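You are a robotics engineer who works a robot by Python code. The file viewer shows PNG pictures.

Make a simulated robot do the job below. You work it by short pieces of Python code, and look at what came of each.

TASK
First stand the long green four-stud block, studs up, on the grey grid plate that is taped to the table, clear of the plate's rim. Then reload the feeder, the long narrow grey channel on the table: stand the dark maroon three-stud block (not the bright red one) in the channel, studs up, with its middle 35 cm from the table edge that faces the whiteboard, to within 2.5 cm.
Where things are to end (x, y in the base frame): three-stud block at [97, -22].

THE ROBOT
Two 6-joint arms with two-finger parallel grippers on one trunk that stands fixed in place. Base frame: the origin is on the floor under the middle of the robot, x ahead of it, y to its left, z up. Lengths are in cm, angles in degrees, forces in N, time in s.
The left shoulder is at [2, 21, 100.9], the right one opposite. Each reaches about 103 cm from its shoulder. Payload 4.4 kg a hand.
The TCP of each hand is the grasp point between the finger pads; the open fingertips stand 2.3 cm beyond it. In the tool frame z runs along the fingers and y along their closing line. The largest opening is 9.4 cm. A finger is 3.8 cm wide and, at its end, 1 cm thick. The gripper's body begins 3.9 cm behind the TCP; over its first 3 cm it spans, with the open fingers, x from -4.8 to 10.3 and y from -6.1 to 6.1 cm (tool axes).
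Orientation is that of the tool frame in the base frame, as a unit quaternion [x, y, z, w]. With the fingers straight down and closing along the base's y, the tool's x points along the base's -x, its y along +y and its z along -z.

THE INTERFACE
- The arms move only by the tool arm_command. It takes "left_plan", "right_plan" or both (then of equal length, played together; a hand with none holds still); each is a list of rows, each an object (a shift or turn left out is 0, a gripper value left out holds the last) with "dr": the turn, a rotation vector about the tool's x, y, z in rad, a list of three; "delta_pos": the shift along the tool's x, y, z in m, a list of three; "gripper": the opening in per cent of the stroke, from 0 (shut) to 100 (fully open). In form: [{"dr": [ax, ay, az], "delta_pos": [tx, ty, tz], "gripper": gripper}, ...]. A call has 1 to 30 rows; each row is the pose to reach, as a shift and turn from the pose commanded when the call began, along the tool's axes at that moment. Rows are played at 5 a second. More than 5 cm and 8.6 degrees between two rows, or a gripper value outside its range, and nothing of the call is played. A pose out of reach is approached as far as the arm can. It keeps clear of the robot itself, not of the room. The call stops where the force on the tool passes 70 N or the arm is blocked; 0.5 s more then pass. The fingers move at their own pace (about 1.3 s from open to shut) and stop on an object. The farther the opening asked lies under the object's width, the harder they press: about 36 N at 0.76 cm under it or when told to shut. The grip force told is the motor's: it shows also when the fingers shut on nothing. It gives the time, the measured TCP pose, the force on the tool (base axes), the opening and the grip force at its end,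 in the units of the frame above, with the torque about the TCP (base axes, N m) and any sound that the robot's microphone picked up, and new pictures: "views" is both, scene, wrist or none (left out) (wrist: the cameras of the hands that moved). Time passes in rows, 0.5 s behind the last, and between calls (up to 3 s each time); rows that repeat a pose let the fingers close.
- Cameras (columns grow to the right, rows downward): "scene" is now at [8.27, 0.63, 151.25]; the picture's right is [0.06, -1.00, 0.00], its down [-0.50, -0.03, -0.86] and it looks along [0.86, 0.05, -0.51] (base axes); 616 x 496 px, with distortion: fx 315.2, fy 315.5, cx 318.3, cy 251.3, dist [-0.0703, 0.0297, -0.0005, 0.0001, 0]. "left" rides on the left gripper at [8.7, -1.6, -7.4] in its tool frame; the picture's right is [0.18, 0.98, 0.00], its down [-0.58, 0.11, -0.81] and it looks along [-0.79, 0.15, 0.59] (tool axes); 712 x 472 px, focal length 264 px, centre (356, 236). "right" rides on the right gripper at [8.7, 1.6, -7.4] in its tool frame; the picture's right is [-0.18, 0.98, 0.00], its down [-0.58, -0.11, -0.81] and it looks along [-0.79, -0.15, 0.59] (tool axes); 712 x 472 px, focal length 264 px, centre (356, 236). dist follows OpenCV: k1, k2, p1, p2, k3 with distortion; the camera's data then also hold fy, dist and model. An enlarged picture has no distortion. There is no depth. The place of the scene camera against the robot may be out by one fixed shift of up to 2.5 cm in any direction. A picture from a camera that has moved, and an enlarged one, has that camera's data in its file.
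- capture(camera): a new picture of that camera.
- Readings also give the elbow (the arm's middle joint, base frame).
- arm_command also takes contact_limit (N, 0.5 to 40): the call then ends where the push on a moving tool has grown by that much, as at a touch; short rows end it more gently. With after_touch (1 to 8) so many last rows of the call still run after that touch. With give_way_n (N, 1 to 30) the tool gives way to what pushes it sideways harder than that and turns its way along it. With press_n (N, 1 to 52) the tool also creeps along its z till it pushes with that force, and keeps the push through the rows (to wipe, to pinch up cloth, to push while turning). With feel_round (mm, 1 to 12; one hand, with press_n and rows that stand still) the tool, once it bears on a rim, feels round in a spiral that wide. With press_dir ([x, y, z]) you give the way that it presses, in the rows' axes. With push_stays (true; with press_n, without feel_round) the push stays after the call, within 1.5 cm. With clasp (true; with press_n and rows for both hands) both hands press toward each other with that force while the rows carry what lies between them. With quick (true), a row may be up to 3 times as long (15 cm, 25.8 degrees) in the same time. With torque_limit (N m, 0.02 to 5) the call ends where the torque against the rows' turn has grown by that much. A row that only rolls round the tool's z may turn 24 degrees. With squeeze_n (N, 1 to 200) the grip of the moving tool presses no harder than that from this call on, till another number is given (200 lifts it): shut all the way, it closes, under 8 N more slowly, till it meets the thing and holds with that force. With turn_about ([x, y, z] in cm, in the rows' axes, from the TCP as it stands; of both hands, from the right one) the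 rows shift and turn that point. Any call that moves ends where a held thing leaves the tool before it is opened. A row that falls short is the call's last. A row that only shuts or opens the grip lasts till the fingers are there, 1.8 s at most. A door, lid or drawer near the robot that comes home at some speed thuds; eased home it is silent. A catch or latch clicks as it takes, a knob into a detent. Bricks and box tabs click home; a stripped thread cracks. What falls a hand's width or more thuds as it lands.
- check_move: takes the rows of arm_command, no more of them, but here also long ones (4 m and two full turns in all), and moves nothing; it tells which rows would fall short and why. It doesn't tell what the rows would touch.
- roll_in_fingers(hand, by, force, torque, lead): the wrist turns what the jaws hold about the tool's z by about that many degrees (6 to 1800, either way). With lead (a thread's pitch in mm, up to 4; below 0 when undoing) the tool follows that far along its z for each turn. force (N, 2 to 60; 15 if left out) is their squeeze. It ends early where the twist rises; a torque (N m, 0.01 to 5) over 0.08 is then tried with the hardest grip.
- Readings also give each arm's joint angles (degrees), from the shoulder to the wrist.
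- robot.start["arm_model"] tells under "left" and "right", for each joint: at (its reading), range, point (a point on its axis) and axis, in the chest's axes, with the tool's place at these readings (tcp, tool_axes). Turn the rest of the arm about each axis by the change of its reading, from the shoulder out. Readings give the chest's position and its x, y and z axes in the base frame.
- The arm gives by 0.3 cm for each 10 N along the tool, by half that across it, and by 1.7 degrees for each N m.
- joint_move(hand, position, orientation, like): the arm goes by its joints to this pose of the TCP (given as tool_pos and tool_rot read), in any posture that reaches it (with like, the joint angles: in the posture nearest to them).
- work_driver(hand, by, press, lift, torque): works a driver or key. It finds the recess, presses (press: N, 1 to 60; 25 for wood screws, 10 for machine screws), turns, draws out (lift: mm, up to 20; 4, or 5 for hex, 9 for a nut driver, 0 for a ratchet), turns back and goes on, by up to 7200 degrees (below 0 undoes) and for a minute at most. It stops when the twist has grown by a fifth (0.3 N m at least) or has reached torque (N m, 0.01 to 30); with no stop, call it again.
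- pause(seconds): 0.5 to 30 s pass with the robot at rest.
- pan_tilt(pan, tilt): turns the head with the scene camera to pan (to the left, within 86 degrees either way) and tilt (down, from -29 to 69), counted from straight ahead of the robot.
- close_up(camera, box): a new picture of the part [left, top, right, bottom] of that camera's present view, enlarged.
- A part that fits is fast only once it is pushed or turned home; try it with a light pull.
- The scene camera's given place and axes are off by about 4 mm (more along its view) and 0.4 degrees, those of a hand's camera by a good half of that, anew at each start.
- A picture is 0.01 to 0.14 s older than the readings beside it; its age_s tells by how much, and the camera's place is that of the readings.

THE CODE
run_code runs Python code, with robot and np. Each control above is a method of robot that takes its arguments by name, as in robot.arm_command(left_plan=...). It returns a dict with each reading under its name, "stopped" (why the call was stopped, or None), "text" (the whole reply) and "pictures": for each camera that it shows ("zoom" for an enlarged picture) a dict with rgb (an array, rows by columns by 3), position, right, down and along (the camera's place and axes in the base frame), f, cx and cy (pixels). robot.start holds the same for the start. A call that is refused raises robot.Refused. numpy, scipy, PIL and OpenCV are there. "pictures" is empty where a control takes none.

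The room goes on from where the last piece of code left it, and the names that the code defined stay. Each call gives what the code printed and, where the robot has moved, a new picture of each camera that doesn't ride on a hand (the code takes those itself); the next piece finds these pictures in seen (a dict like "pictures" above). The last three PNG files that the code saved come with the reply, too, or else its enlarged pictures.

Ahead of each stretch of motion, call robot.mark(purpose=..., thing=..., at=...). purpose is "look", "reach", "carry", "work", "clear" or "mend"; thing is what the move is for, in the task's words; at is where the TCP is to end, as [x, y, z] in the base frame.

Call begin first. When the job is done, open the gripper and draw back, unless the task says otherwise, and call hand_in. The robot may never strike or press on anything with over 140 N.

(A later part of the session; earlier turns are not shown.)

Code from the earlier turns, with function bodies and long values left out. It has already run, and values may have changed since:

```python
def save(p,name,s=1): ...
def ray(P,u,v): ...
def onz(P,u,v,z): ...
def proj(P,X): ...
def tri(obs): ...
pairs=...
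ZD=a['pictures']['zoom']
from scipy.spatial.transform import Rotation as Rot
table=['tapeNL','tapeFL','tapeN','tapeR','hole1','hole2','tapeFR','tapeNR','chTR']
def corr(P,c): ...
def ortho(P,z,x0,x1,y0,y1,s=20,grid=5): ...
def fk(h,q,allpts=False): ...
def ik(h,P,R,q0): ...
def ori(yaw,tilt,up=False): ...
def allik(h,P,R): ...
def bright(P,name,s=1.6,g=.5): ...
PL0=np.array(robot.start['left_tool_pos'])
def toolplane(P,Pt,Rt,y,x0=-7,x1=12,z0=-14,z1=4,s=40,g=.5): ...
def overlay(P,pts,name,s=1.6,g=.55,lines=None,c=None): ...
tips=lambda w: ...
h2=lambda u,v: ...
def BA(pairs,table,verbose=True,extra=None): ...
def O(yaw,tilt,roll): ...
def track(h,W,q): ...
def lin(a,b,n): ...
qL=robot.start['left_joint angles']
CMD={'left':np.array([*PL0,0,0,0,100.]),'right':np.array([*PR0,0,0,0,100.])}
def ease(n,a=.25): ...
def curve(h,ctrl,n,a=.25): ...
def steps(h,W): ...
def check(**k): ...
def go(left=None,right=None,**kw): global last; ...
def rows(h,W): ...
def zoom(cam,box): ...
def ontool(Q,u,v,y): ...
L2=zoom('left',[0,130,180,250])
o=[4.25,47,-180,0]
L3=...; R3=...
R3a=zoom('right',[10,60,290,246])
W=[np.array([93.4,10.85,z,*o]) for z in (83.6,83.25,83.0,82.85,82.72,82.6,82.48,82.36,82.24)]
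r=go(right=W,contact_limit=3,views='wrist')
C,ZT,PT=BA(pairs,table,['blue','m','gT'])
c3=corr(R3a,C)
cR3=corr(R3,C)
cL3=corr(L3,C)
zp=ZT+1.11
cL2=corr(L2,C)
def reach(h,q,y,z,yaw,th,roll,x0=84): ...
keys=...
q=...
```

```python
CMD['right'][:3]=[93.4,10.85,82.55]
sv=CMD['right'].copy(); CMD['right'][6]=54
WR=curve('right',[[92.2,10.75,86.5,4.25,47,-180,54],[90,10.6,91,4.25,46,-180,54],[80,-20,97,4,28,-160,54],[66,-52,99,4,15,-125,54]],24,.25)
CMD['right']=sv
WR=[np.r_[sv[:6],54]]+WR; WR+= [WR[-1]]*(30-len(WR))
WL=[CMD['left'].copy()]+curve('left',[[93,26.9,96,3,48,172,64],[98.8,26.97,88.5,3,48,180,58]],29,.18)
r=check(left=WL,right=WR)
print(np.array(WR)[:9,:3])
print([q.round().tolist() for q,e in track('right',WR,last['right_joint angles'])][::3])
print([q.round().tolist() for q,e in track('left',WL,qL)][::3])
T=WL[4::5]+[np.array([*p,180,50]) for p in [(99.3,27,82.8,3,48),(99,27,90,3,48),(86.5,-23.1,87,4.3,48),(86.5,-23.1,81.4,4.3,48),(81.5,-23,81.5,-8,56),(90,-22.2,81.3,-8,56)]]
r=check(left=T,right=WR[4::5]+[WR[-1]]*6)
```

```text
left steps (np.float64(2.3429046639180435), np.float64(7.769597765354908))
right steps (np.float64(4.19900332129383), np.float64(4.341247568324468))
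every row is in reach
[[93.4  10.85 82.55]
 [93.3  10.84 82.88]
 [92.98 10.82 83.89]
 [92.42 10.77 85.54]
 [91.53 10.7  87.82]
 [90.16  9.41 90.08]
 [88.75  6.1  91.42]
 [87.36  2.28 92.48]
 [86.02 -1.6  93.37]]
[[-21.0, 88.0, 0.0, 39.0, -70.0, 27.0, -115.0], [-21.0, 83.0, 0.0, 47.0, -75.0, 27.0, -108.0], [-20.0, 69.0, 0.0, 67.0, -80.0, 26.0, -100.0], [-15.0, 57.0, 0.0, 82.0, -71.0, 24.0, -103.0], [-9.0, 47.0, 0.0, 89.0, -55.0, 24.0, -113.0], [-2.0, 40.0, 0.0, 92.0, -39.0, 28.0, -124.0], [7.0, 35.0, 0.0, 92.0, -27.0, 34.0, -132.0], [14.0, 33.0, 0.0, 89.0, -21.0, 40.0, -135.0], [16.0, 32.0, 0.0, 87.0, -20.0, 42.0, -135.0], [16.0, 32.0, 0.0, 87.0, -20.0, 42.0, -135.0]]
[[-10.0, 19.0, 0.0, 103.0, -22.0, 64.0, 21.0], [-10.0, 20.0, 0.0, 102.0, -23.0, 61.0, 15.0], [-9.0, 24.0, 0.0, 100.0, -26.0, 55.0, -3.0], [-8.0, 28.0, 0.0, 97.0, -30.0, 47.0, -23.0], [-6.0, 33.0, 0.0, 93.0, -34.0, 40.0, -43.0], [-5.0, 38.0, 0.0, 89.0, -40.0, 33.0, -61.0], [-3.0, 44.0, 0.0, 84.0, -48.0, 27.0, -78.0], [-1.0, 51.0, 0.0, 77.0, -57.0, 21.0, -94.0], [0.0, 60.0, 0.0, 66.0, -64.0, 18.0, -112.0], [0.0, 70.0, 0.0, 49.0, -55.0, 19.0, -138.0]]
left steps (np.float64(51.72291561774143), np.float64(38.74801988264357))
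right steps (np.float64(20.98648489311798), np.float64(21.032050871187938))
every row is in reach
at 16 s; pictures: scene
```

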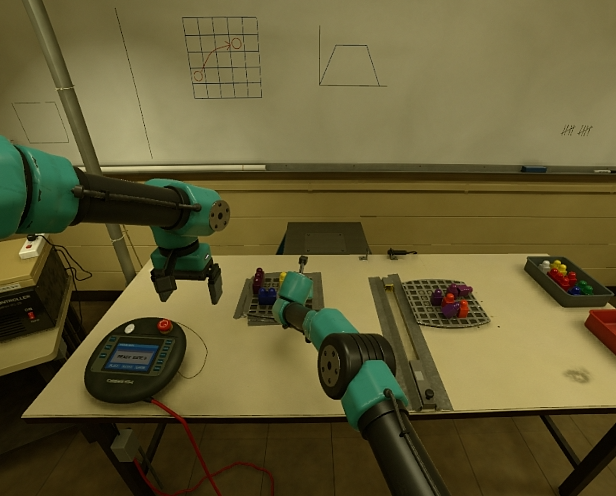

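```python
WR=WR[:25]
robot.mark(purpose='clear',thing='long green four-stud block',at=[66,-52,99])
r=go(right=WR)
Z5=zoom('scene',[235,255,335,335]);bright(Z5,'a.png',1.6,.7)
Z6=zoom('scene',[360,268,450,348]);bright(Z6,'b.png',1.6,.7)
```

```text
right pos err [-0.06 -0.04  0.2 ] rot err [-0.1   0.13 -0.02]
t: 21.5
left_tool_pos: [56.42, 27.87, 111.51]
left_tool_rot: [0.0, 1.0, 0.0, 0.0]
left_contact_force: [-0.2, 1.0, 0.9]
left_torque: [0.01, 0.01, 0.02]
left_gripper_width: 9.37
left_grip_force: 0.1
left_joint angles: [-10.2, 19.0, 0.0, 102.9, -22.1, 63.6, 21.1]
left_elbow: [20.78, 32.7, 142.07]
right_tool_pos: [65.94, -52.04, 99.2]
right_tool_rot: [0.895, -0.427, 0.113, -0.063]
right_contact_force: [-0.2, -0.1, -0.1]
right_torque: [0.03, -0.02, 0.0]
right_gripper_width: 5.06
right_grip_force: 0.0
right_joint angles: [16.2, 32.1, 0.0, 86.8, -19.9, 42.8, -135.3]
right_elbow: [29.07, -41.06, 133.29]
right joints allow a turn about the tool's z of: [300.0, -30.0]
chest position: [-0.11, 0.03, 100.85]
chest axes: [[1.0, 0.0, 0.0001], [0.0, 1.0, 0.0], [-0.0001, 0.0, 1.0]]
head pan, tilt: [3.2, 30.4]
at 21 s; pictures: scene, a.png, b.png
```

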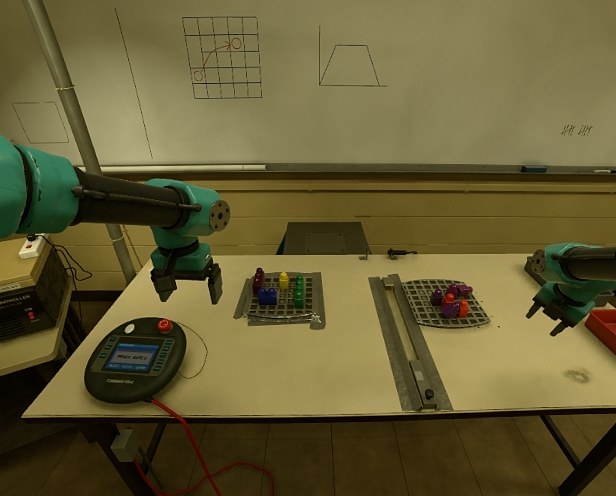

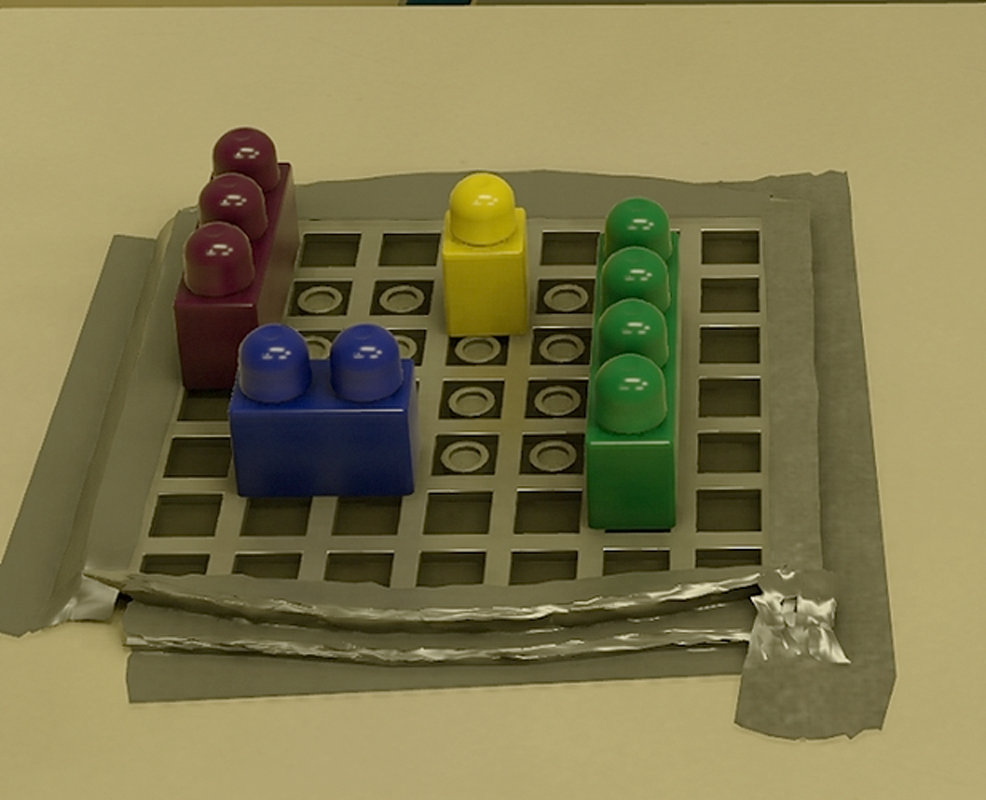

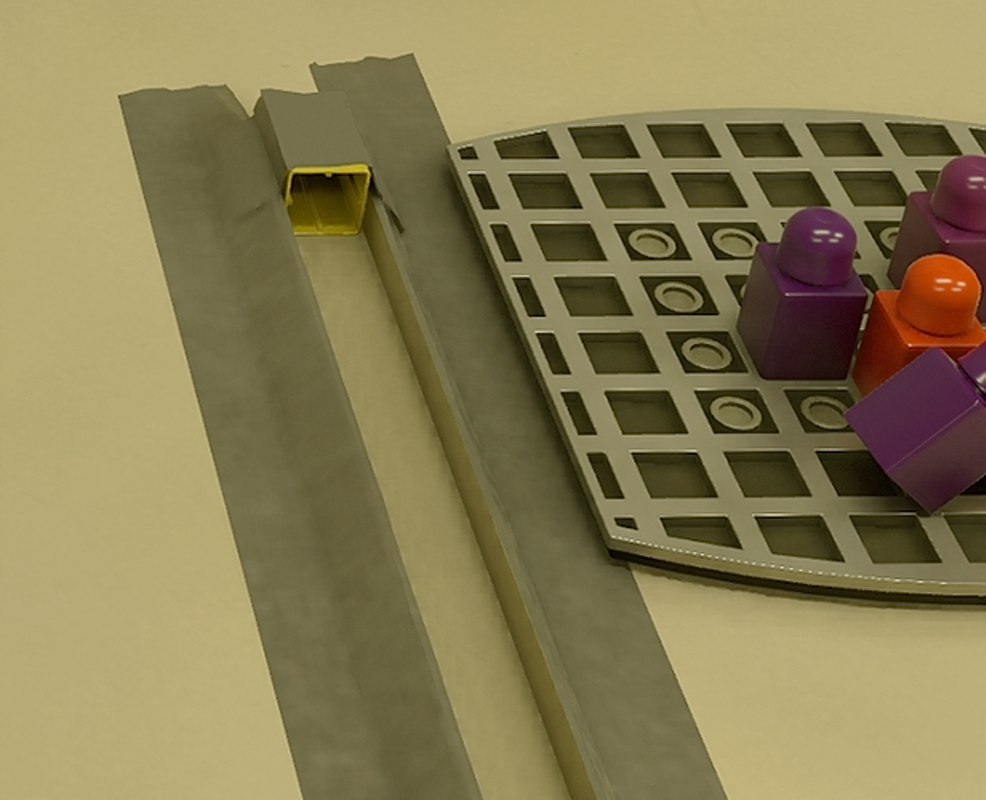

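```python
Z7=zoom('scene',[515,255,615,340]);bright(Z7,'c.png',1.6,.55)
WL=curve('left',[[93,26.9,96,3,48,172,64],[98.8,26.97,88.5,3,48,180,58]],29,.18)
robot.mark(purpose='reach',thing='dark maroon three-stud block',at=[99.3,27.0,82.8])
r=go(left=WL,views='wrist');L4=r['pictures']['left'];save(L4,'a.png',2)
L4a=zoom('left',[270,70,510,280]);bright(L4a,'b.png',2,.6)
```

```text
left pos err [0.02 0.07 0.07] rot err [-0.06 -0.05  0.23]
t: 27.8
left_tool_pos: [98.82, 27.04, 88.57]
left_tool_rot: [0.913, 0.026, 0.407, -0.011]
left_contact_force: [-0.3, -0.2, 0.0]
left_torque: [0.02, -0.03, -0.02]
left_gripper_width: 5.52
left_grip_force: 0.0
left_joint angles: [0.3, 74.7, 0.0, 39.9, -46.5, 21.2, -148.9]
left_elbow: [48.15, 24.09, 108.83]
right_tool_pos: [65.95, -52.01, 99.19]
right_tool_rot: [0.895, -0.426, 0.112, -0.063]
right_contact_force: [-1.4, 0.3, 0.3]
right_torque: [0.01, -0.01, 0.02]
right_gripper_width: 5.06
right_grip_force: 0.0
right_joint angles: [16.2, 32.1, 0.0, 86.9, -19.9, 42.8, -135.3]
right_elbow: [29.17, -41.44, 133.32]
left joints allow a turn about the tool's z of: [20.0, -320.0]
chest position: [-0.1, 0.03, 100.85]
chest axes: [[1.0, 0.0, 0.0], [0.0, 1.0, 0.0], [0.0, 0.0, 1.0]]
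head pan, tilt: [3.2, 30.4]
at 28 s; pictures: scene, c.png, a.png, b.png
```

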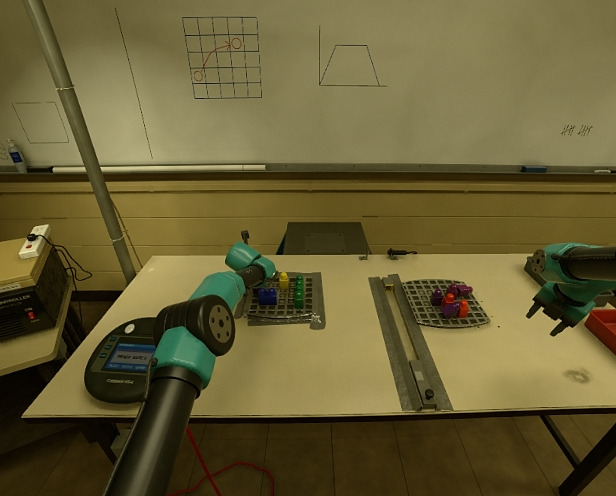

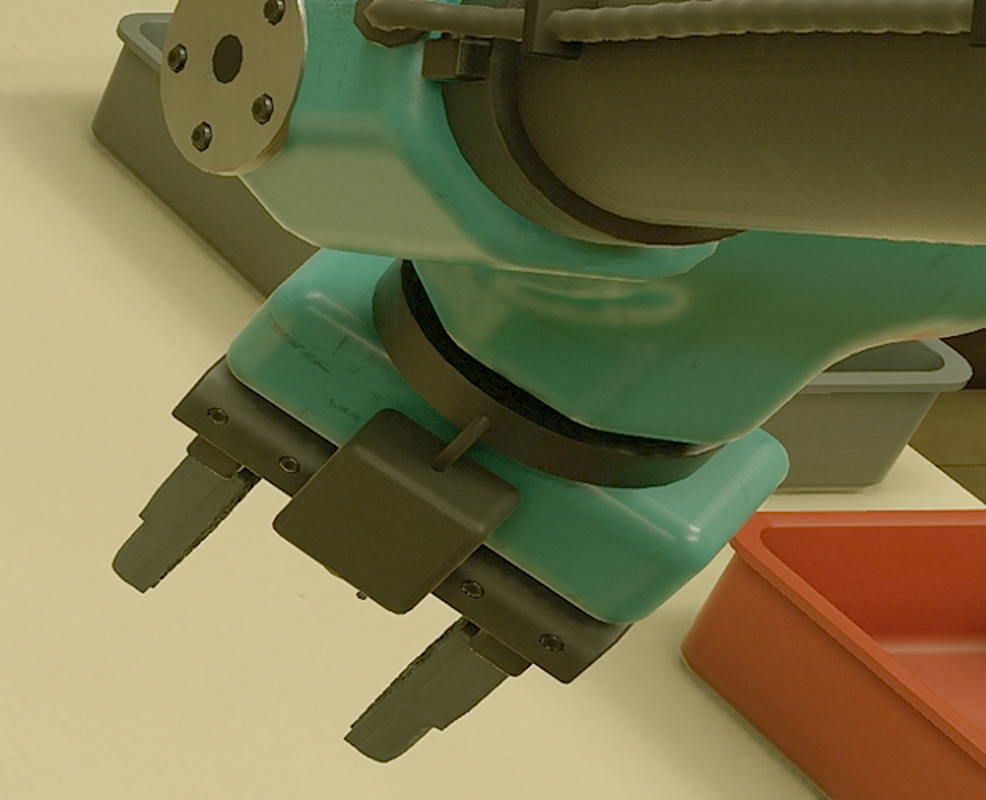

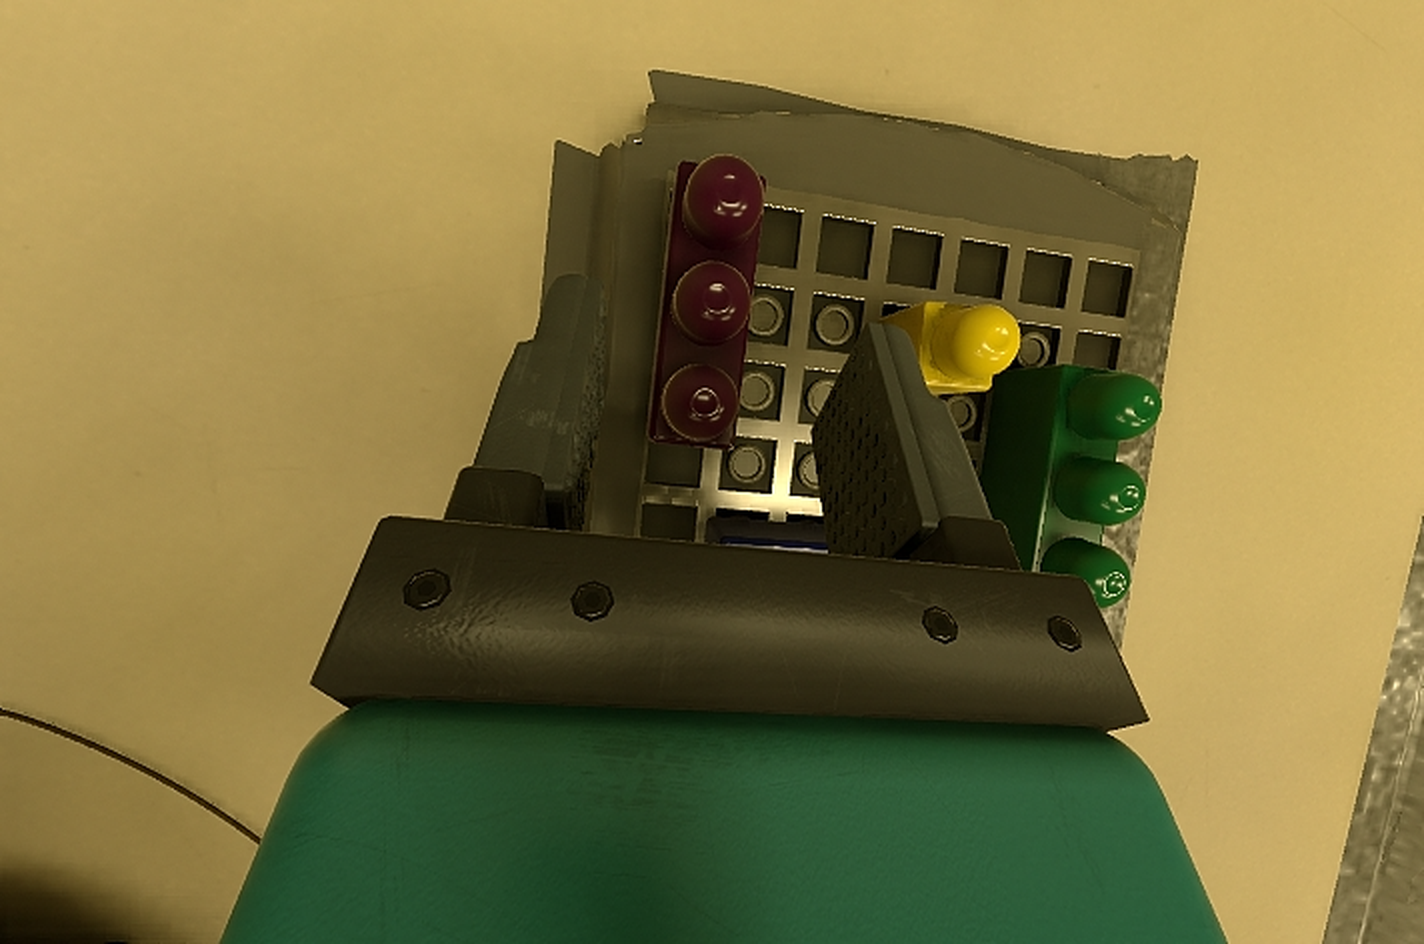

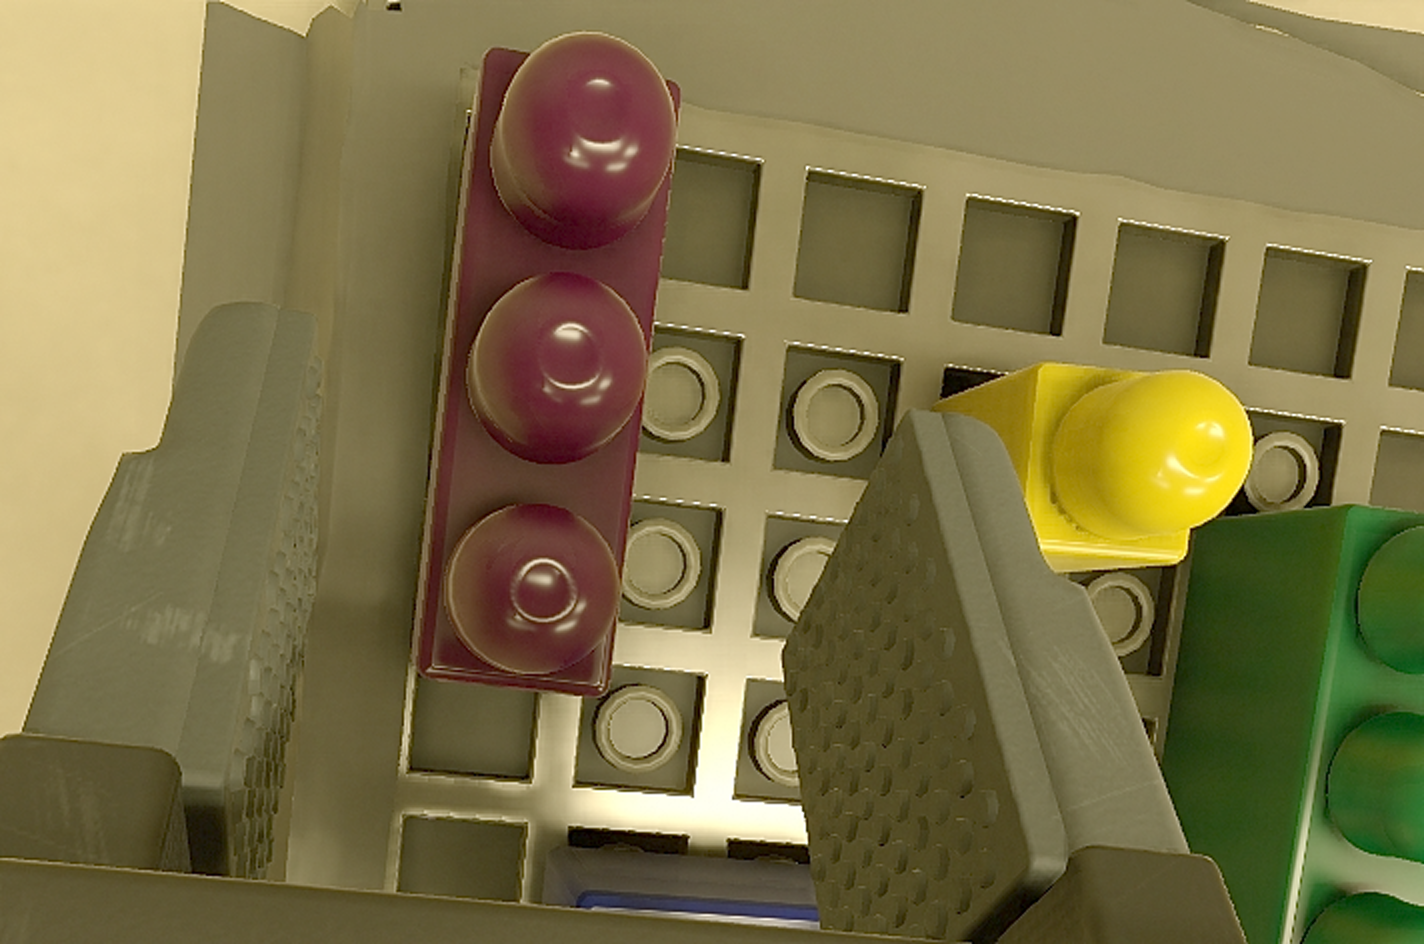

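```python
pairs['mTR'].append((L4a,*h2(605,692)));pairs['mTL'].append((L4a,*h2(421,676)))
pairs['mS1']=[(L4a,*h2(544,589)),(R3a,*h2(176,213))]
pairs['tapeFL'].append((L4,*h2(555,140)));pairs['tapeFR'].append((L4,*h2(1198,159)))
C,ZT,PT=BA(pairs,table,['blueT','m','gT','tapeF'])
c4=corr(L4a,C);zt=PT['mTL'][2]-.1
l0,l1,r0,r1=[onz(c4,*h2(*p),zt) for p in [(418,662),(484,60),(610,682),(681,94)]]
n0=onz(c4,*h2(515,688),zt);f0=onz(c4,*h2(510,50),zt)
print(l0,l1,r0,r1,n0,f0)
m0=(l0+r0)/2;m1=(l1+r1)/2;yaw=np.degrees(np.arctan2(*(m1-m0)[[1,0]]));print('yaw',yaw,'y at 99.4',m0[1]+(99.4-m0[0])*np.tan(np.radians(yaw)))
c7=corr(Z7,C);Pt=np.array([65.94,-52.04,99.2]);Rt=Rot.from_quat([0.895,-0.427,0.113,-0.063]).as_matrix()
def onx(Q,u,v,x):
    o,d=ray(Q,u/1.6,v/1.6);o=Rt.T@(o-Pt);d=Rt.T@d;return o+d*(x-o[0])/d[0]
print([onx(c7,*p,-2.6) for p in [(217,415),(289,465),(471,589),(551,643)]])
print([onx(c7,*p,-4.6) for p in [(272,526),(403,615),(488,535),(352,452)]])
print(reach('left',last['left_joint angles'],27,82.8,3,48,180,98))
```

```text
cost 62.43758585897147 n 246 zt 76.06544344236204 0.12476422361582509 g [ 1.87  4.81  2.31  2.63  2.18  3.97 -4.82] dt [-0.01  0.08  0.02 -0.01  0.05 -0.03]
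s [-0.02 -0.75 -1.85] [-0.1   0.15 -0.34]
l [-0.36 -0.13  0.14] [-0.24  0.14  0.07]
r [ 0.02  0.2  -0.25] [-0.17  0.12 -0.11]
tapeFL [109.45  34.07  76.06] [0.09 0.06 0.13] [[0.1, -0.9], [0.7, 0.0], [0.3, 0.1]]
blueTL [92.17 25.01 81.14] [0.07 0.06 0.12] [[-0.7, -0.5], [-0.6, -0.4], [-1.2, 1.7]]
blueTR [92.67 18.9  81.19] [0.07 0.05 0.12] [[1.0, 0.1], [-0.1, 0.3], [-7.1, -0.1]]
gTL [ 91.43 -21.27  79.85] [0.07 0.04 0.12] [[0.1, -0.7], [0.6, 0.2], [0.8, -0.5], [1.7, -2.0]]
gTR [ 91.64 -24.15  79.83] [0.07 0.06 0.13] [[0.4, 0.6], [-0.5, 0.1], [-0.2, 1.5], [-3.0, -2.1]]
tapeFR [115.93   4.45  76.11] [0.1  0.07 0.13] [[-0.9, -0.5], [-0.5, 0.0], [0.0, 0.2], [-0.4, 0.2]]
mTR [98.41 25.48 81.17] [0.07 0.04 0.12] [[0.1, -0.9], [0.1, -0.4], [-5.7, -1.0], [0.5, 0.9]]
mTL [98.21 28.42 81.11] [0.06 0.04 0.12] [[0.4, 0.6], [-0.4, 1.3], [-2.1, 0.5], [-0.3, -0.6]]
mS1 [99.81 27.02 83.43] [0.07 0.06 0.12] [[0.5, -1.2], [-0.1, 0.6]]
[98.4  28.49 81.01] [107.43  28.99  81.01] [98.6  25.42 81.01] [107.66  25.96  81.01] [98.25 26.91 81.01] [107.66  28.63  81.01]
yaw 3.3085308718702624 y at 99.4 27.003938581883915
[array([-2.6 , -4.04, -4.84]), array([-2.6 , -2.25, -4.82]), array([-2.6 ,  2.04, -4.81]), array([-2.6 ,  3.83, -4.82])]
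[array([-4.6 , -1.59, -4.72]), array([-4.6 ,  1.45, -4.77]), array([-4.6 ,  1.48, -8.14]), array([-4.6 , -1.45, -7.95])]
(99.75, array([   1.,   86.,    0.,   22.,  -35.,   26., -162.]), array([ 61.,  22., 100.]), array([87., 26., 95.]))
at 28 s; pictures: none, as the robot has not moved
```

```python
W=curve('left',[[99.4,26.97,86,3.1,48,180,54],[99.45,26.97,82.75,3.1,48,180,50]],12,.2)
r=check(left=W)
if 'every row is in reach' in r['text']:
    r=go(left=W,contact_limit=4,views='wrist');L5=r['pictures']['left'];save(L5,'a.png',1.5)
    Z8=zoom('scene',[235,255,315,320]);bright(Z8,'b.png',1.8,.6)
```

```text
left steps (np.float64(0.6039659362996599), np.float64(0.018592025523554295))
every row is in reach
left pos err [0.1  0.09 0.08] rot err [-0.12  0.1  -0.02]
t: 31.0
left_tool_pos: [99.55, 27.06, 82.83]
left_tool_rot: [0.914, 0.025, 0.406, -0.01]
left_contact_force: [-0.5, 0.5, 0.7]
left_torque: [-0.03, -0.01, -0.01]
left_gripper_width: 4.63
left_grip_force: 0.0
left_joint angles: [1.3, 82.5, 0.0, 29.9, -41.2, 22.2, -155.1]
left_elbow: [48.91, 22.77, 102.2]
right_tool_pos: [65.94, -52.01, 99.19]
right_tool_rot: [0.895, -0.426, 0.112, -0.063]
right_contact_force: [0.4, -0.4, 0.1]
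right_torque: [0.0, 0.04, 0.03]
right_gripper_width: 5.06
right_grip_force: 0.1
right_joint angles: [16.2, 32.0, 0.0, 86.9, -19.9, 42.8, -135.3]
right_elbow: [29.17, -41.44, 133.32]
left joints allow a turn about the tool's z of: [20.0, -340.0]
chest position: [-0.1, 0.03, 100.85]
chest axes: [[1.0, 0.0, 0.0], [0.0, 1.0, 0.0], [0.0, 0.0, 1.0]]
head pan, tilt: [3.2, 30.4]
at 31 s; pictures: scene, a.png, b.png
```

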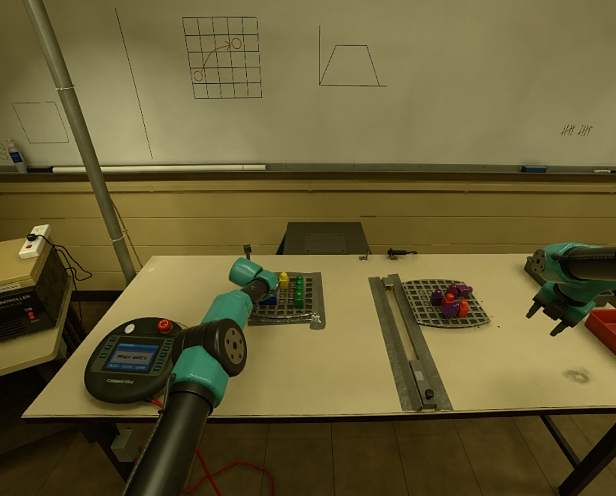

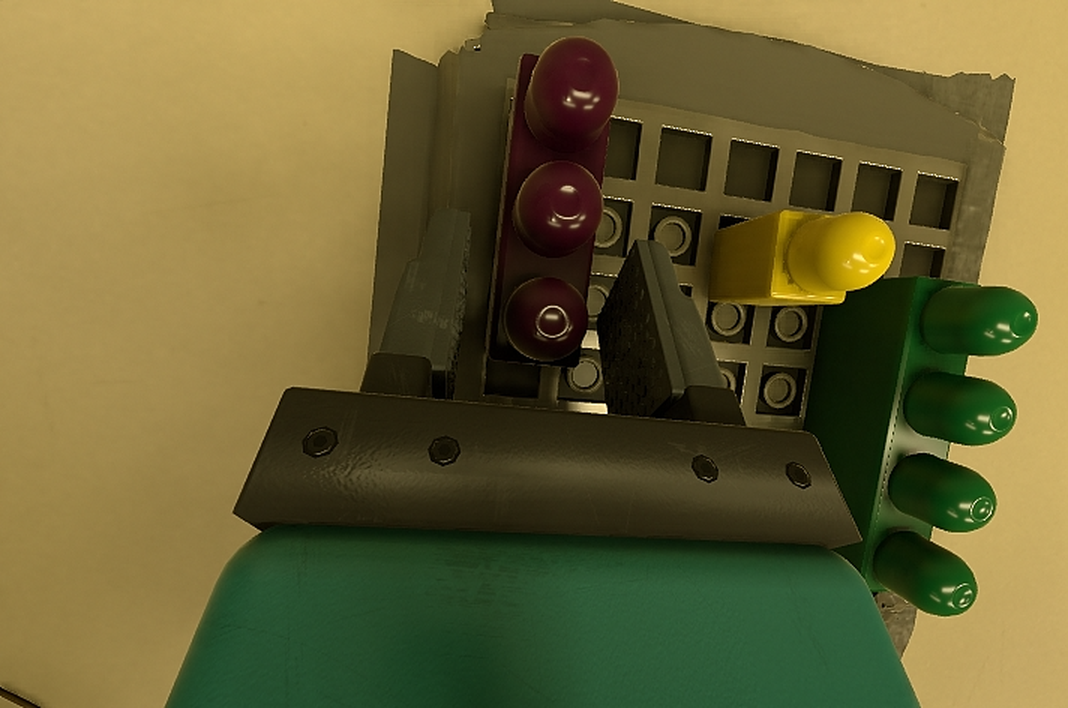

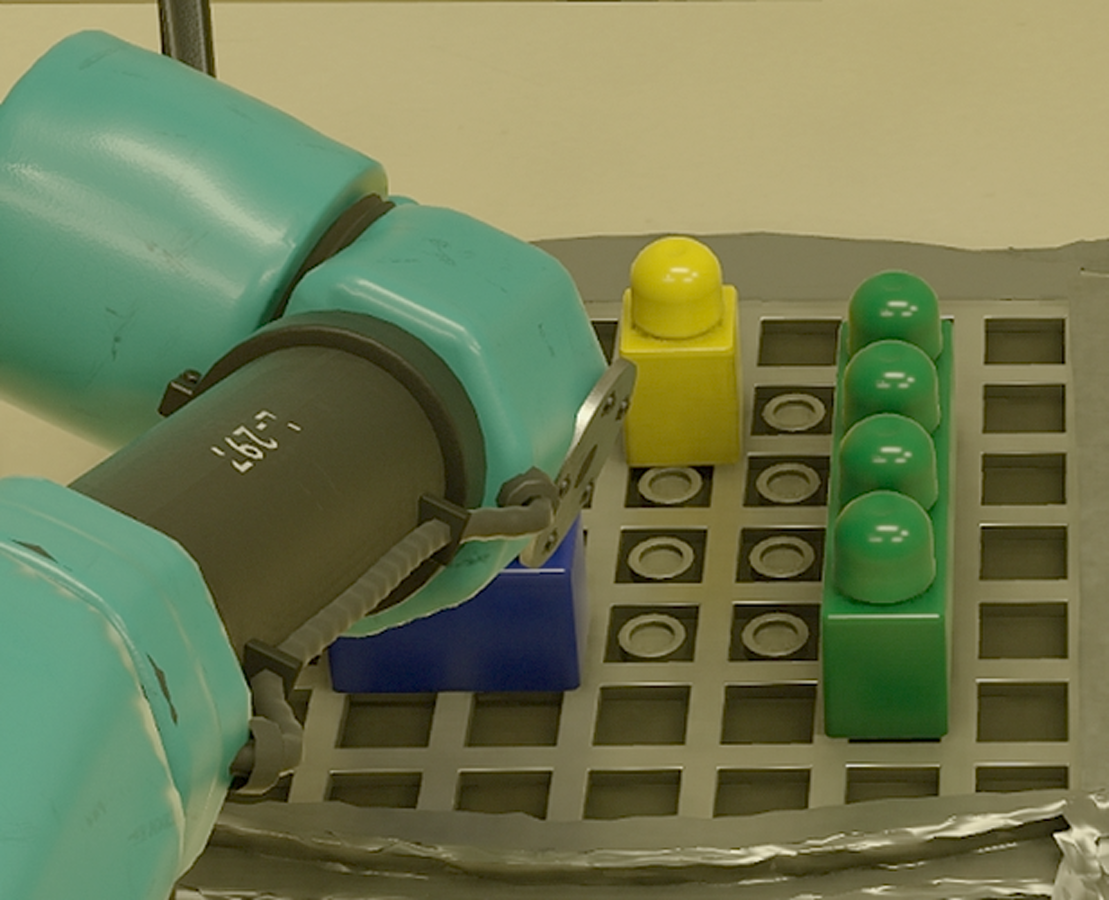

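```python
r=go(left=[np.r_[CMD['left'][:6],0]],views='none')
L6=zoom('left',[230,10,530,270]);bright(L6,'a.png',2,.55)
G6=(np.array(r['left_tool_pos']),Rot.from_quat(r['left_tool_rot']).as_matrix())
for z in (85,88,90,92): print(z,reach('left',last['left_joint angles'],27,z,3.1,48,180,97)[0])
```

```text
left pos err [0.1  0.09 0.08] rot err [-0.12  0.1  -0.02]
t: 31.8
left_tool_pos: [99.55, 27.06, 82.83]
left_tool_rot: [0.914, 0.025, 0.406, -0.01]
left_contact_force: [-0.7, -0.2, 0.3]
left_mean force: [-0.1, 0.03, 0.31]
left_torque: [-0.01, -0.03, 0.0]
left_gripper_width: 3.08
left_grip_force: 35.8
left_joint angles: [1.3, 82.5, 0.0, 29.9, -41.2, 22.2, -155.1]
left_elbow: [48.91, 22.77, 102.2]
right_tool_pos: [65.94, -52.01, 99.19]
right_tool_rot: [0.895, -0.426, 0.112, -0.063]
right_contact_force: [-0.1, -0.2, -0.1]
right_mean force: [-0.03, -0.06, 0.07]
right_torque: [-0.04, -0.02, -0.01]
right_gripper_width: 5.06
right_grip_force: 0.1
right_joint angles: [16.2, 32.0, 0.0, 86.9, -19.9, 42.8, -135.3]
right_elbow: [29.17, -41.44, 133.32]
left joints allow a turn about the tool's z of: [20.0, -340.0]
chest position: [-0.1, 0.03, 100.85]
chest axes: [[1.0, 0.0, 0.0], [0.0, 1.0, 0.0], [0.0, 0.0, 1.0]]
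head pan, tilt: [3.2, 30.4]
85 99.75
88 99.75
90 99.75
92 99.75
at 32 s; pictures: scene, a.png
```

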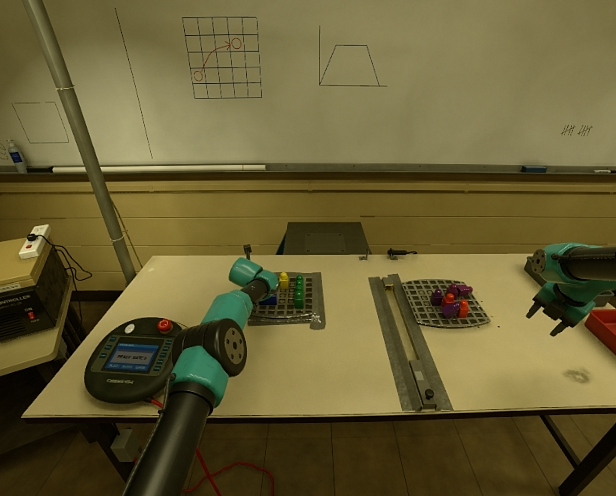

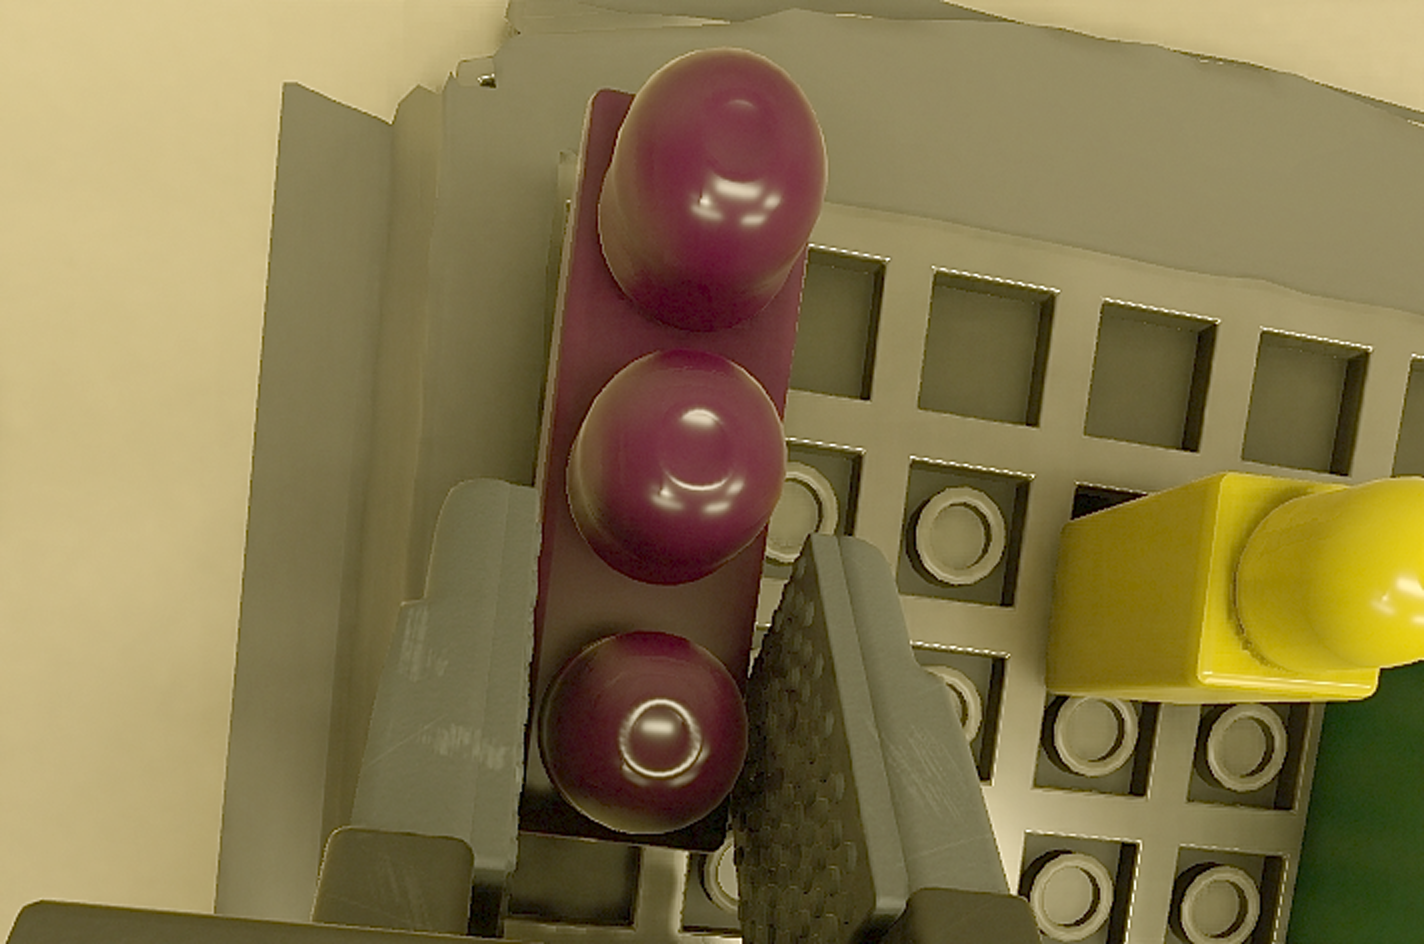

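```python
W=curve('left',[[99.4,26.97,87,3.1,48,180,0],[99.0,26.97,92,3.1,48,180,0],[94,12,92.5,3.6,48,180,0],[88,-12,91,4.1,48,180,0],[86.5,-23.08,88,4.3,48,180,0],[86.5,-23.08,84.5,4.3,48,180,0]],26,.3)
print(np.array(W)[:,:3])
r=check(left=W+[np.array([86.5,-23.08,81.3,4.3,48,180,0])])
if 'every row is in reach' in r['text']:
    robot.mark(purpose='carry',thing='dark maroon three-stud block',at=[86.5,-23.08,81.7])
    r=go(left=W,views='wrist');L7=r['pictures']['left'];save(L7,'b.png',1.5)
    L7a=zoom('left',[230,10,530,270]);bright(L7a,'a.png',2,.55)
```

```text
[[ 99.45  26.97  82.97]
 [ 99.44  26.97  83.63]
 [ 99.42  26.97  84.72]
 [ 99.37  26.97  86.26]
 [ 99.29  26.97  88.23]
 [ 98.99  26.58  90.52]
 [ 98.1   24.2   91.71]
 [ 97.05  21.13  92.16]
 [ 95.98  17.89  92.29]
 [ 94.96  14.62  92.31]
 [ 94.01  11.34  92.26]
 [ 93.09   8.04  92.16]
 [ 92.21   4.74  92.02]
 [ 91.36   1.44  91.84]
 [ 90.54  -1.87  91.63]
 [ 89.74  -5.19  91.36]
 [ 88.97  -8.51  91.04]
 [ 88.26 -11.82  90.62]
 [ 87.65 -15.    90.08]
 [ 87.22 -17.74  89.44]
 [ 86.92 -19.98  88.62]
 [ 86.7  -21.63  87.56]
 [ 86.57 -22.6   86.39]
 [ 86.51 -22.99  85.37]
 [ 86.5  -23.07  84.72]
 [ 86.5  -23.08  84.5 ]]
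left steps (np.float64(3.4192520330546854), np.float64(0.1066900487142583))
every row is in reach
left pos err [0.01 0.22 0.13] rot err [ 0.14 -0.05 -0.1 ]
t: 37.3
left_tool_pos: [86.51, -22.86, 84.63]
left_tool_rot: [0.913, 0.033, 0.407, -0.016]
left_contact_force: [0.3, 0.3, -0.7]
left_torque: [0.01, 0.02, -0.02]
left_gripper_width: 3.08
left_grip_force: 35.8
left_joint angles: [-30.7, 89.6, 0.0, 41.1, -77.1, 39.6, -94.7]
left_elbow: [42.33, -2.64, 105.5]
right_tool_pos: [65.94, -52.01, 99.19]
right_tool_rot: [0.895, -0.426, 0.113, -0.063]
right_contact_force: [-0.5, -0.7, -0.6]
right_torque: [-0.01, 0.0, 0.01]
right_gripper_width: 5.06
right_grip_force: 0.1
right_joint angles: [16.2, 32.0, 0.0, 86.9, -20.0, 42.8, -135.3]
right_elbow: [29.17, -41.44, 133.32]
left joints allow a turn about the tool's z of: [70.0, -260.0]
chest position: [-0.1, 0.03, 100.85]
chest axes: [[1.0, 0.0, 0.0], [0.0, 1.0, 0.0], [0.0, 0.0, 1.0]]
head pan, tilt: [3.2, 30.4]
at 37 s; pictures: scene, b.png, a.png
```

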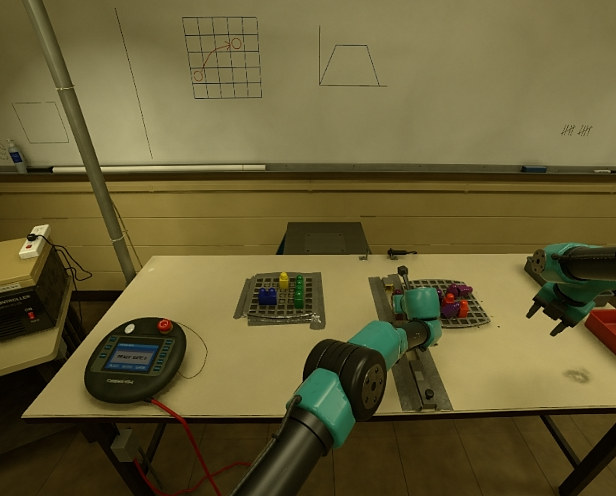

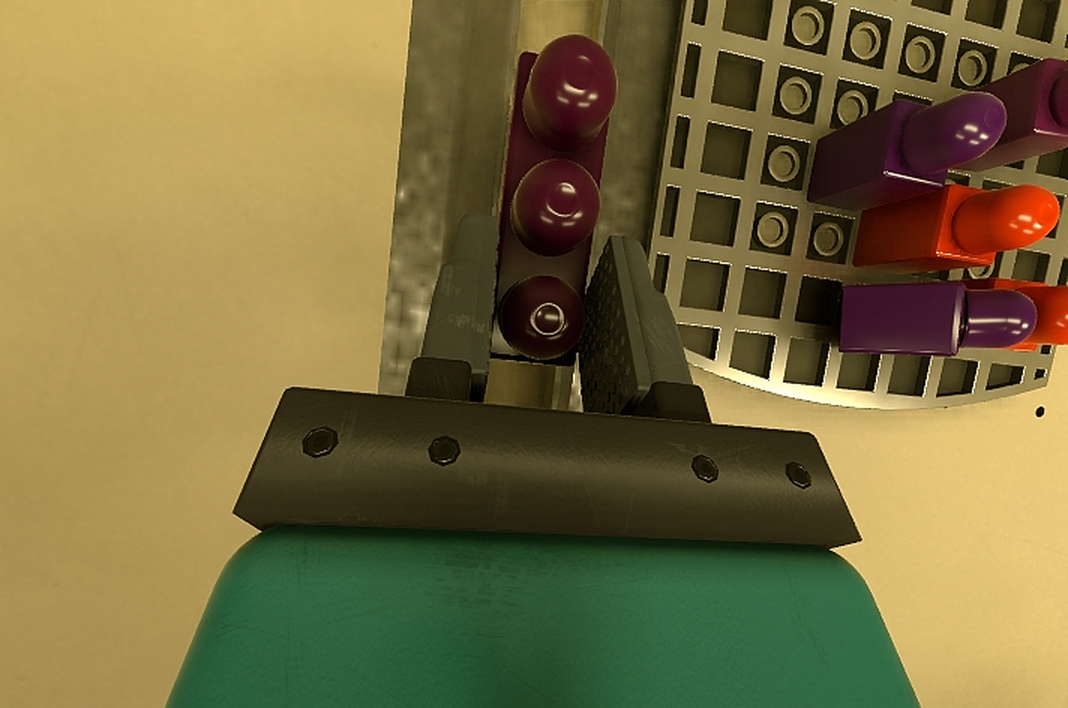

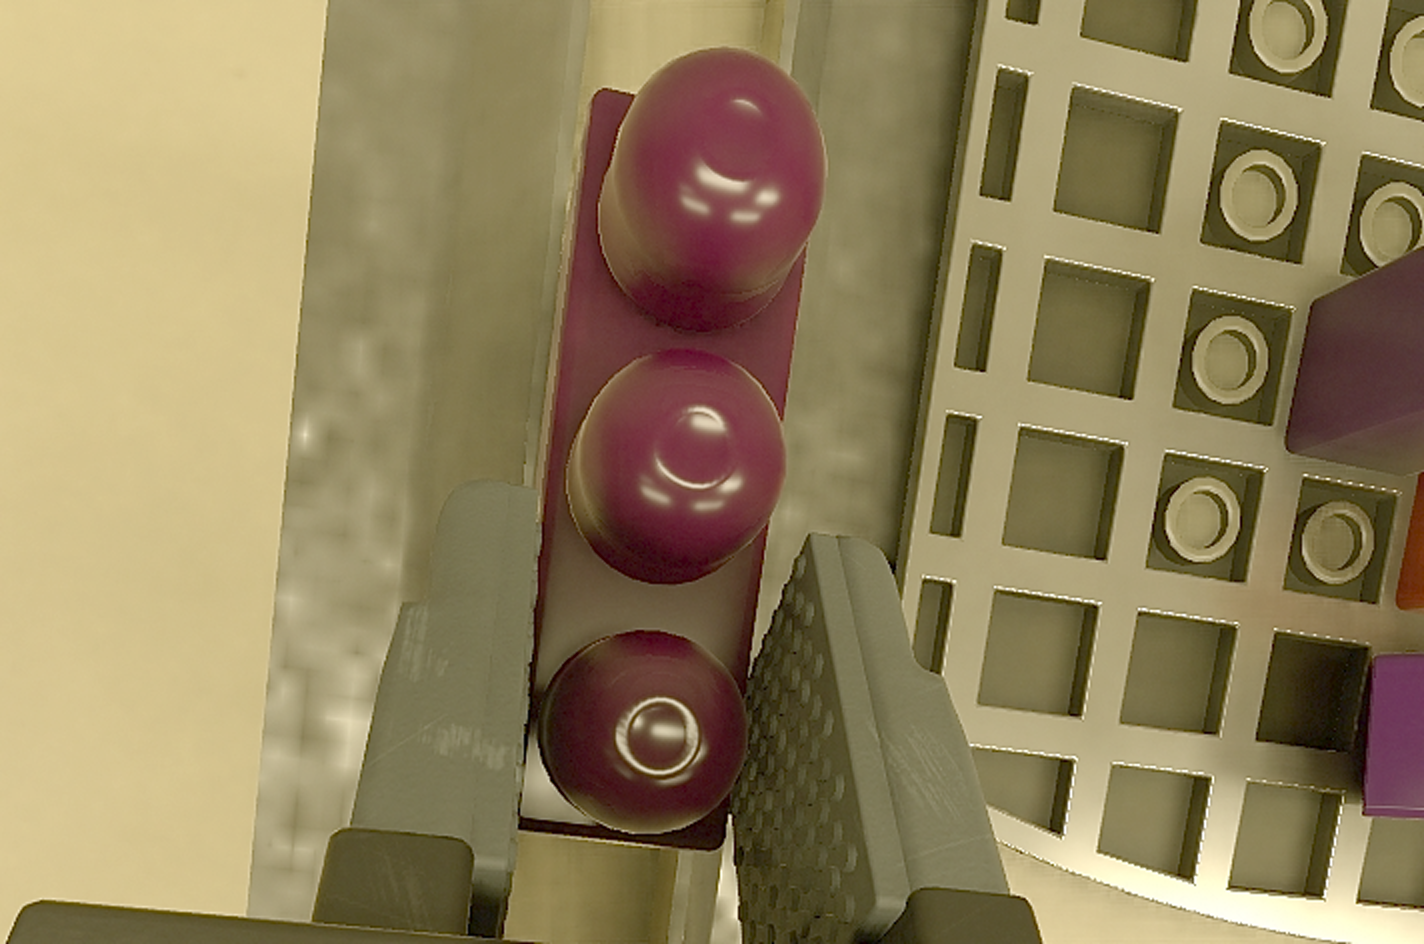

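```python
L7b=zoom('left',[300,205,420,285]);bright(L7b,'a.png',2,.65)
L7c=zoom('left',[315,0,435,80]);bright(L7c,'b.png',2,.8)
c7=corr(L7a,C);zb=81.01+1.8
print('block L',onz(c7,*h2(590,100),zb),onz(c7,*h2(546,480),zb),'R',onz(c7,*h2(806,255),zb),onz(c7,*h2(727,835),zb),'near',onz(c7,*h2(620,840),zb))
print('walls L',onz(c7,*h2(511,935),77.9),onz(c7,*h2(590,5),77.9),'R',onz(c7,*h2(673,935),77.9),onz(c7,*h2(785,5),77.9))
```

```text
block L [ 94.47 -20.71  82.81] [ 89.77 -21.03  82.81] R [ 93.39 -23.85  82.81] [ 85.61 -24.39  82.81] near [ 85.27 -22.91  82.81]
walls L [ 82.61 -21.98  77.9 ] [ 98.92 -20.35  77.9 ] R [ 83.12 -25.05  77.9 ] [ 99.91 -23.69  77.9 ]
at 37 s; pictures: a.png, b.png
```

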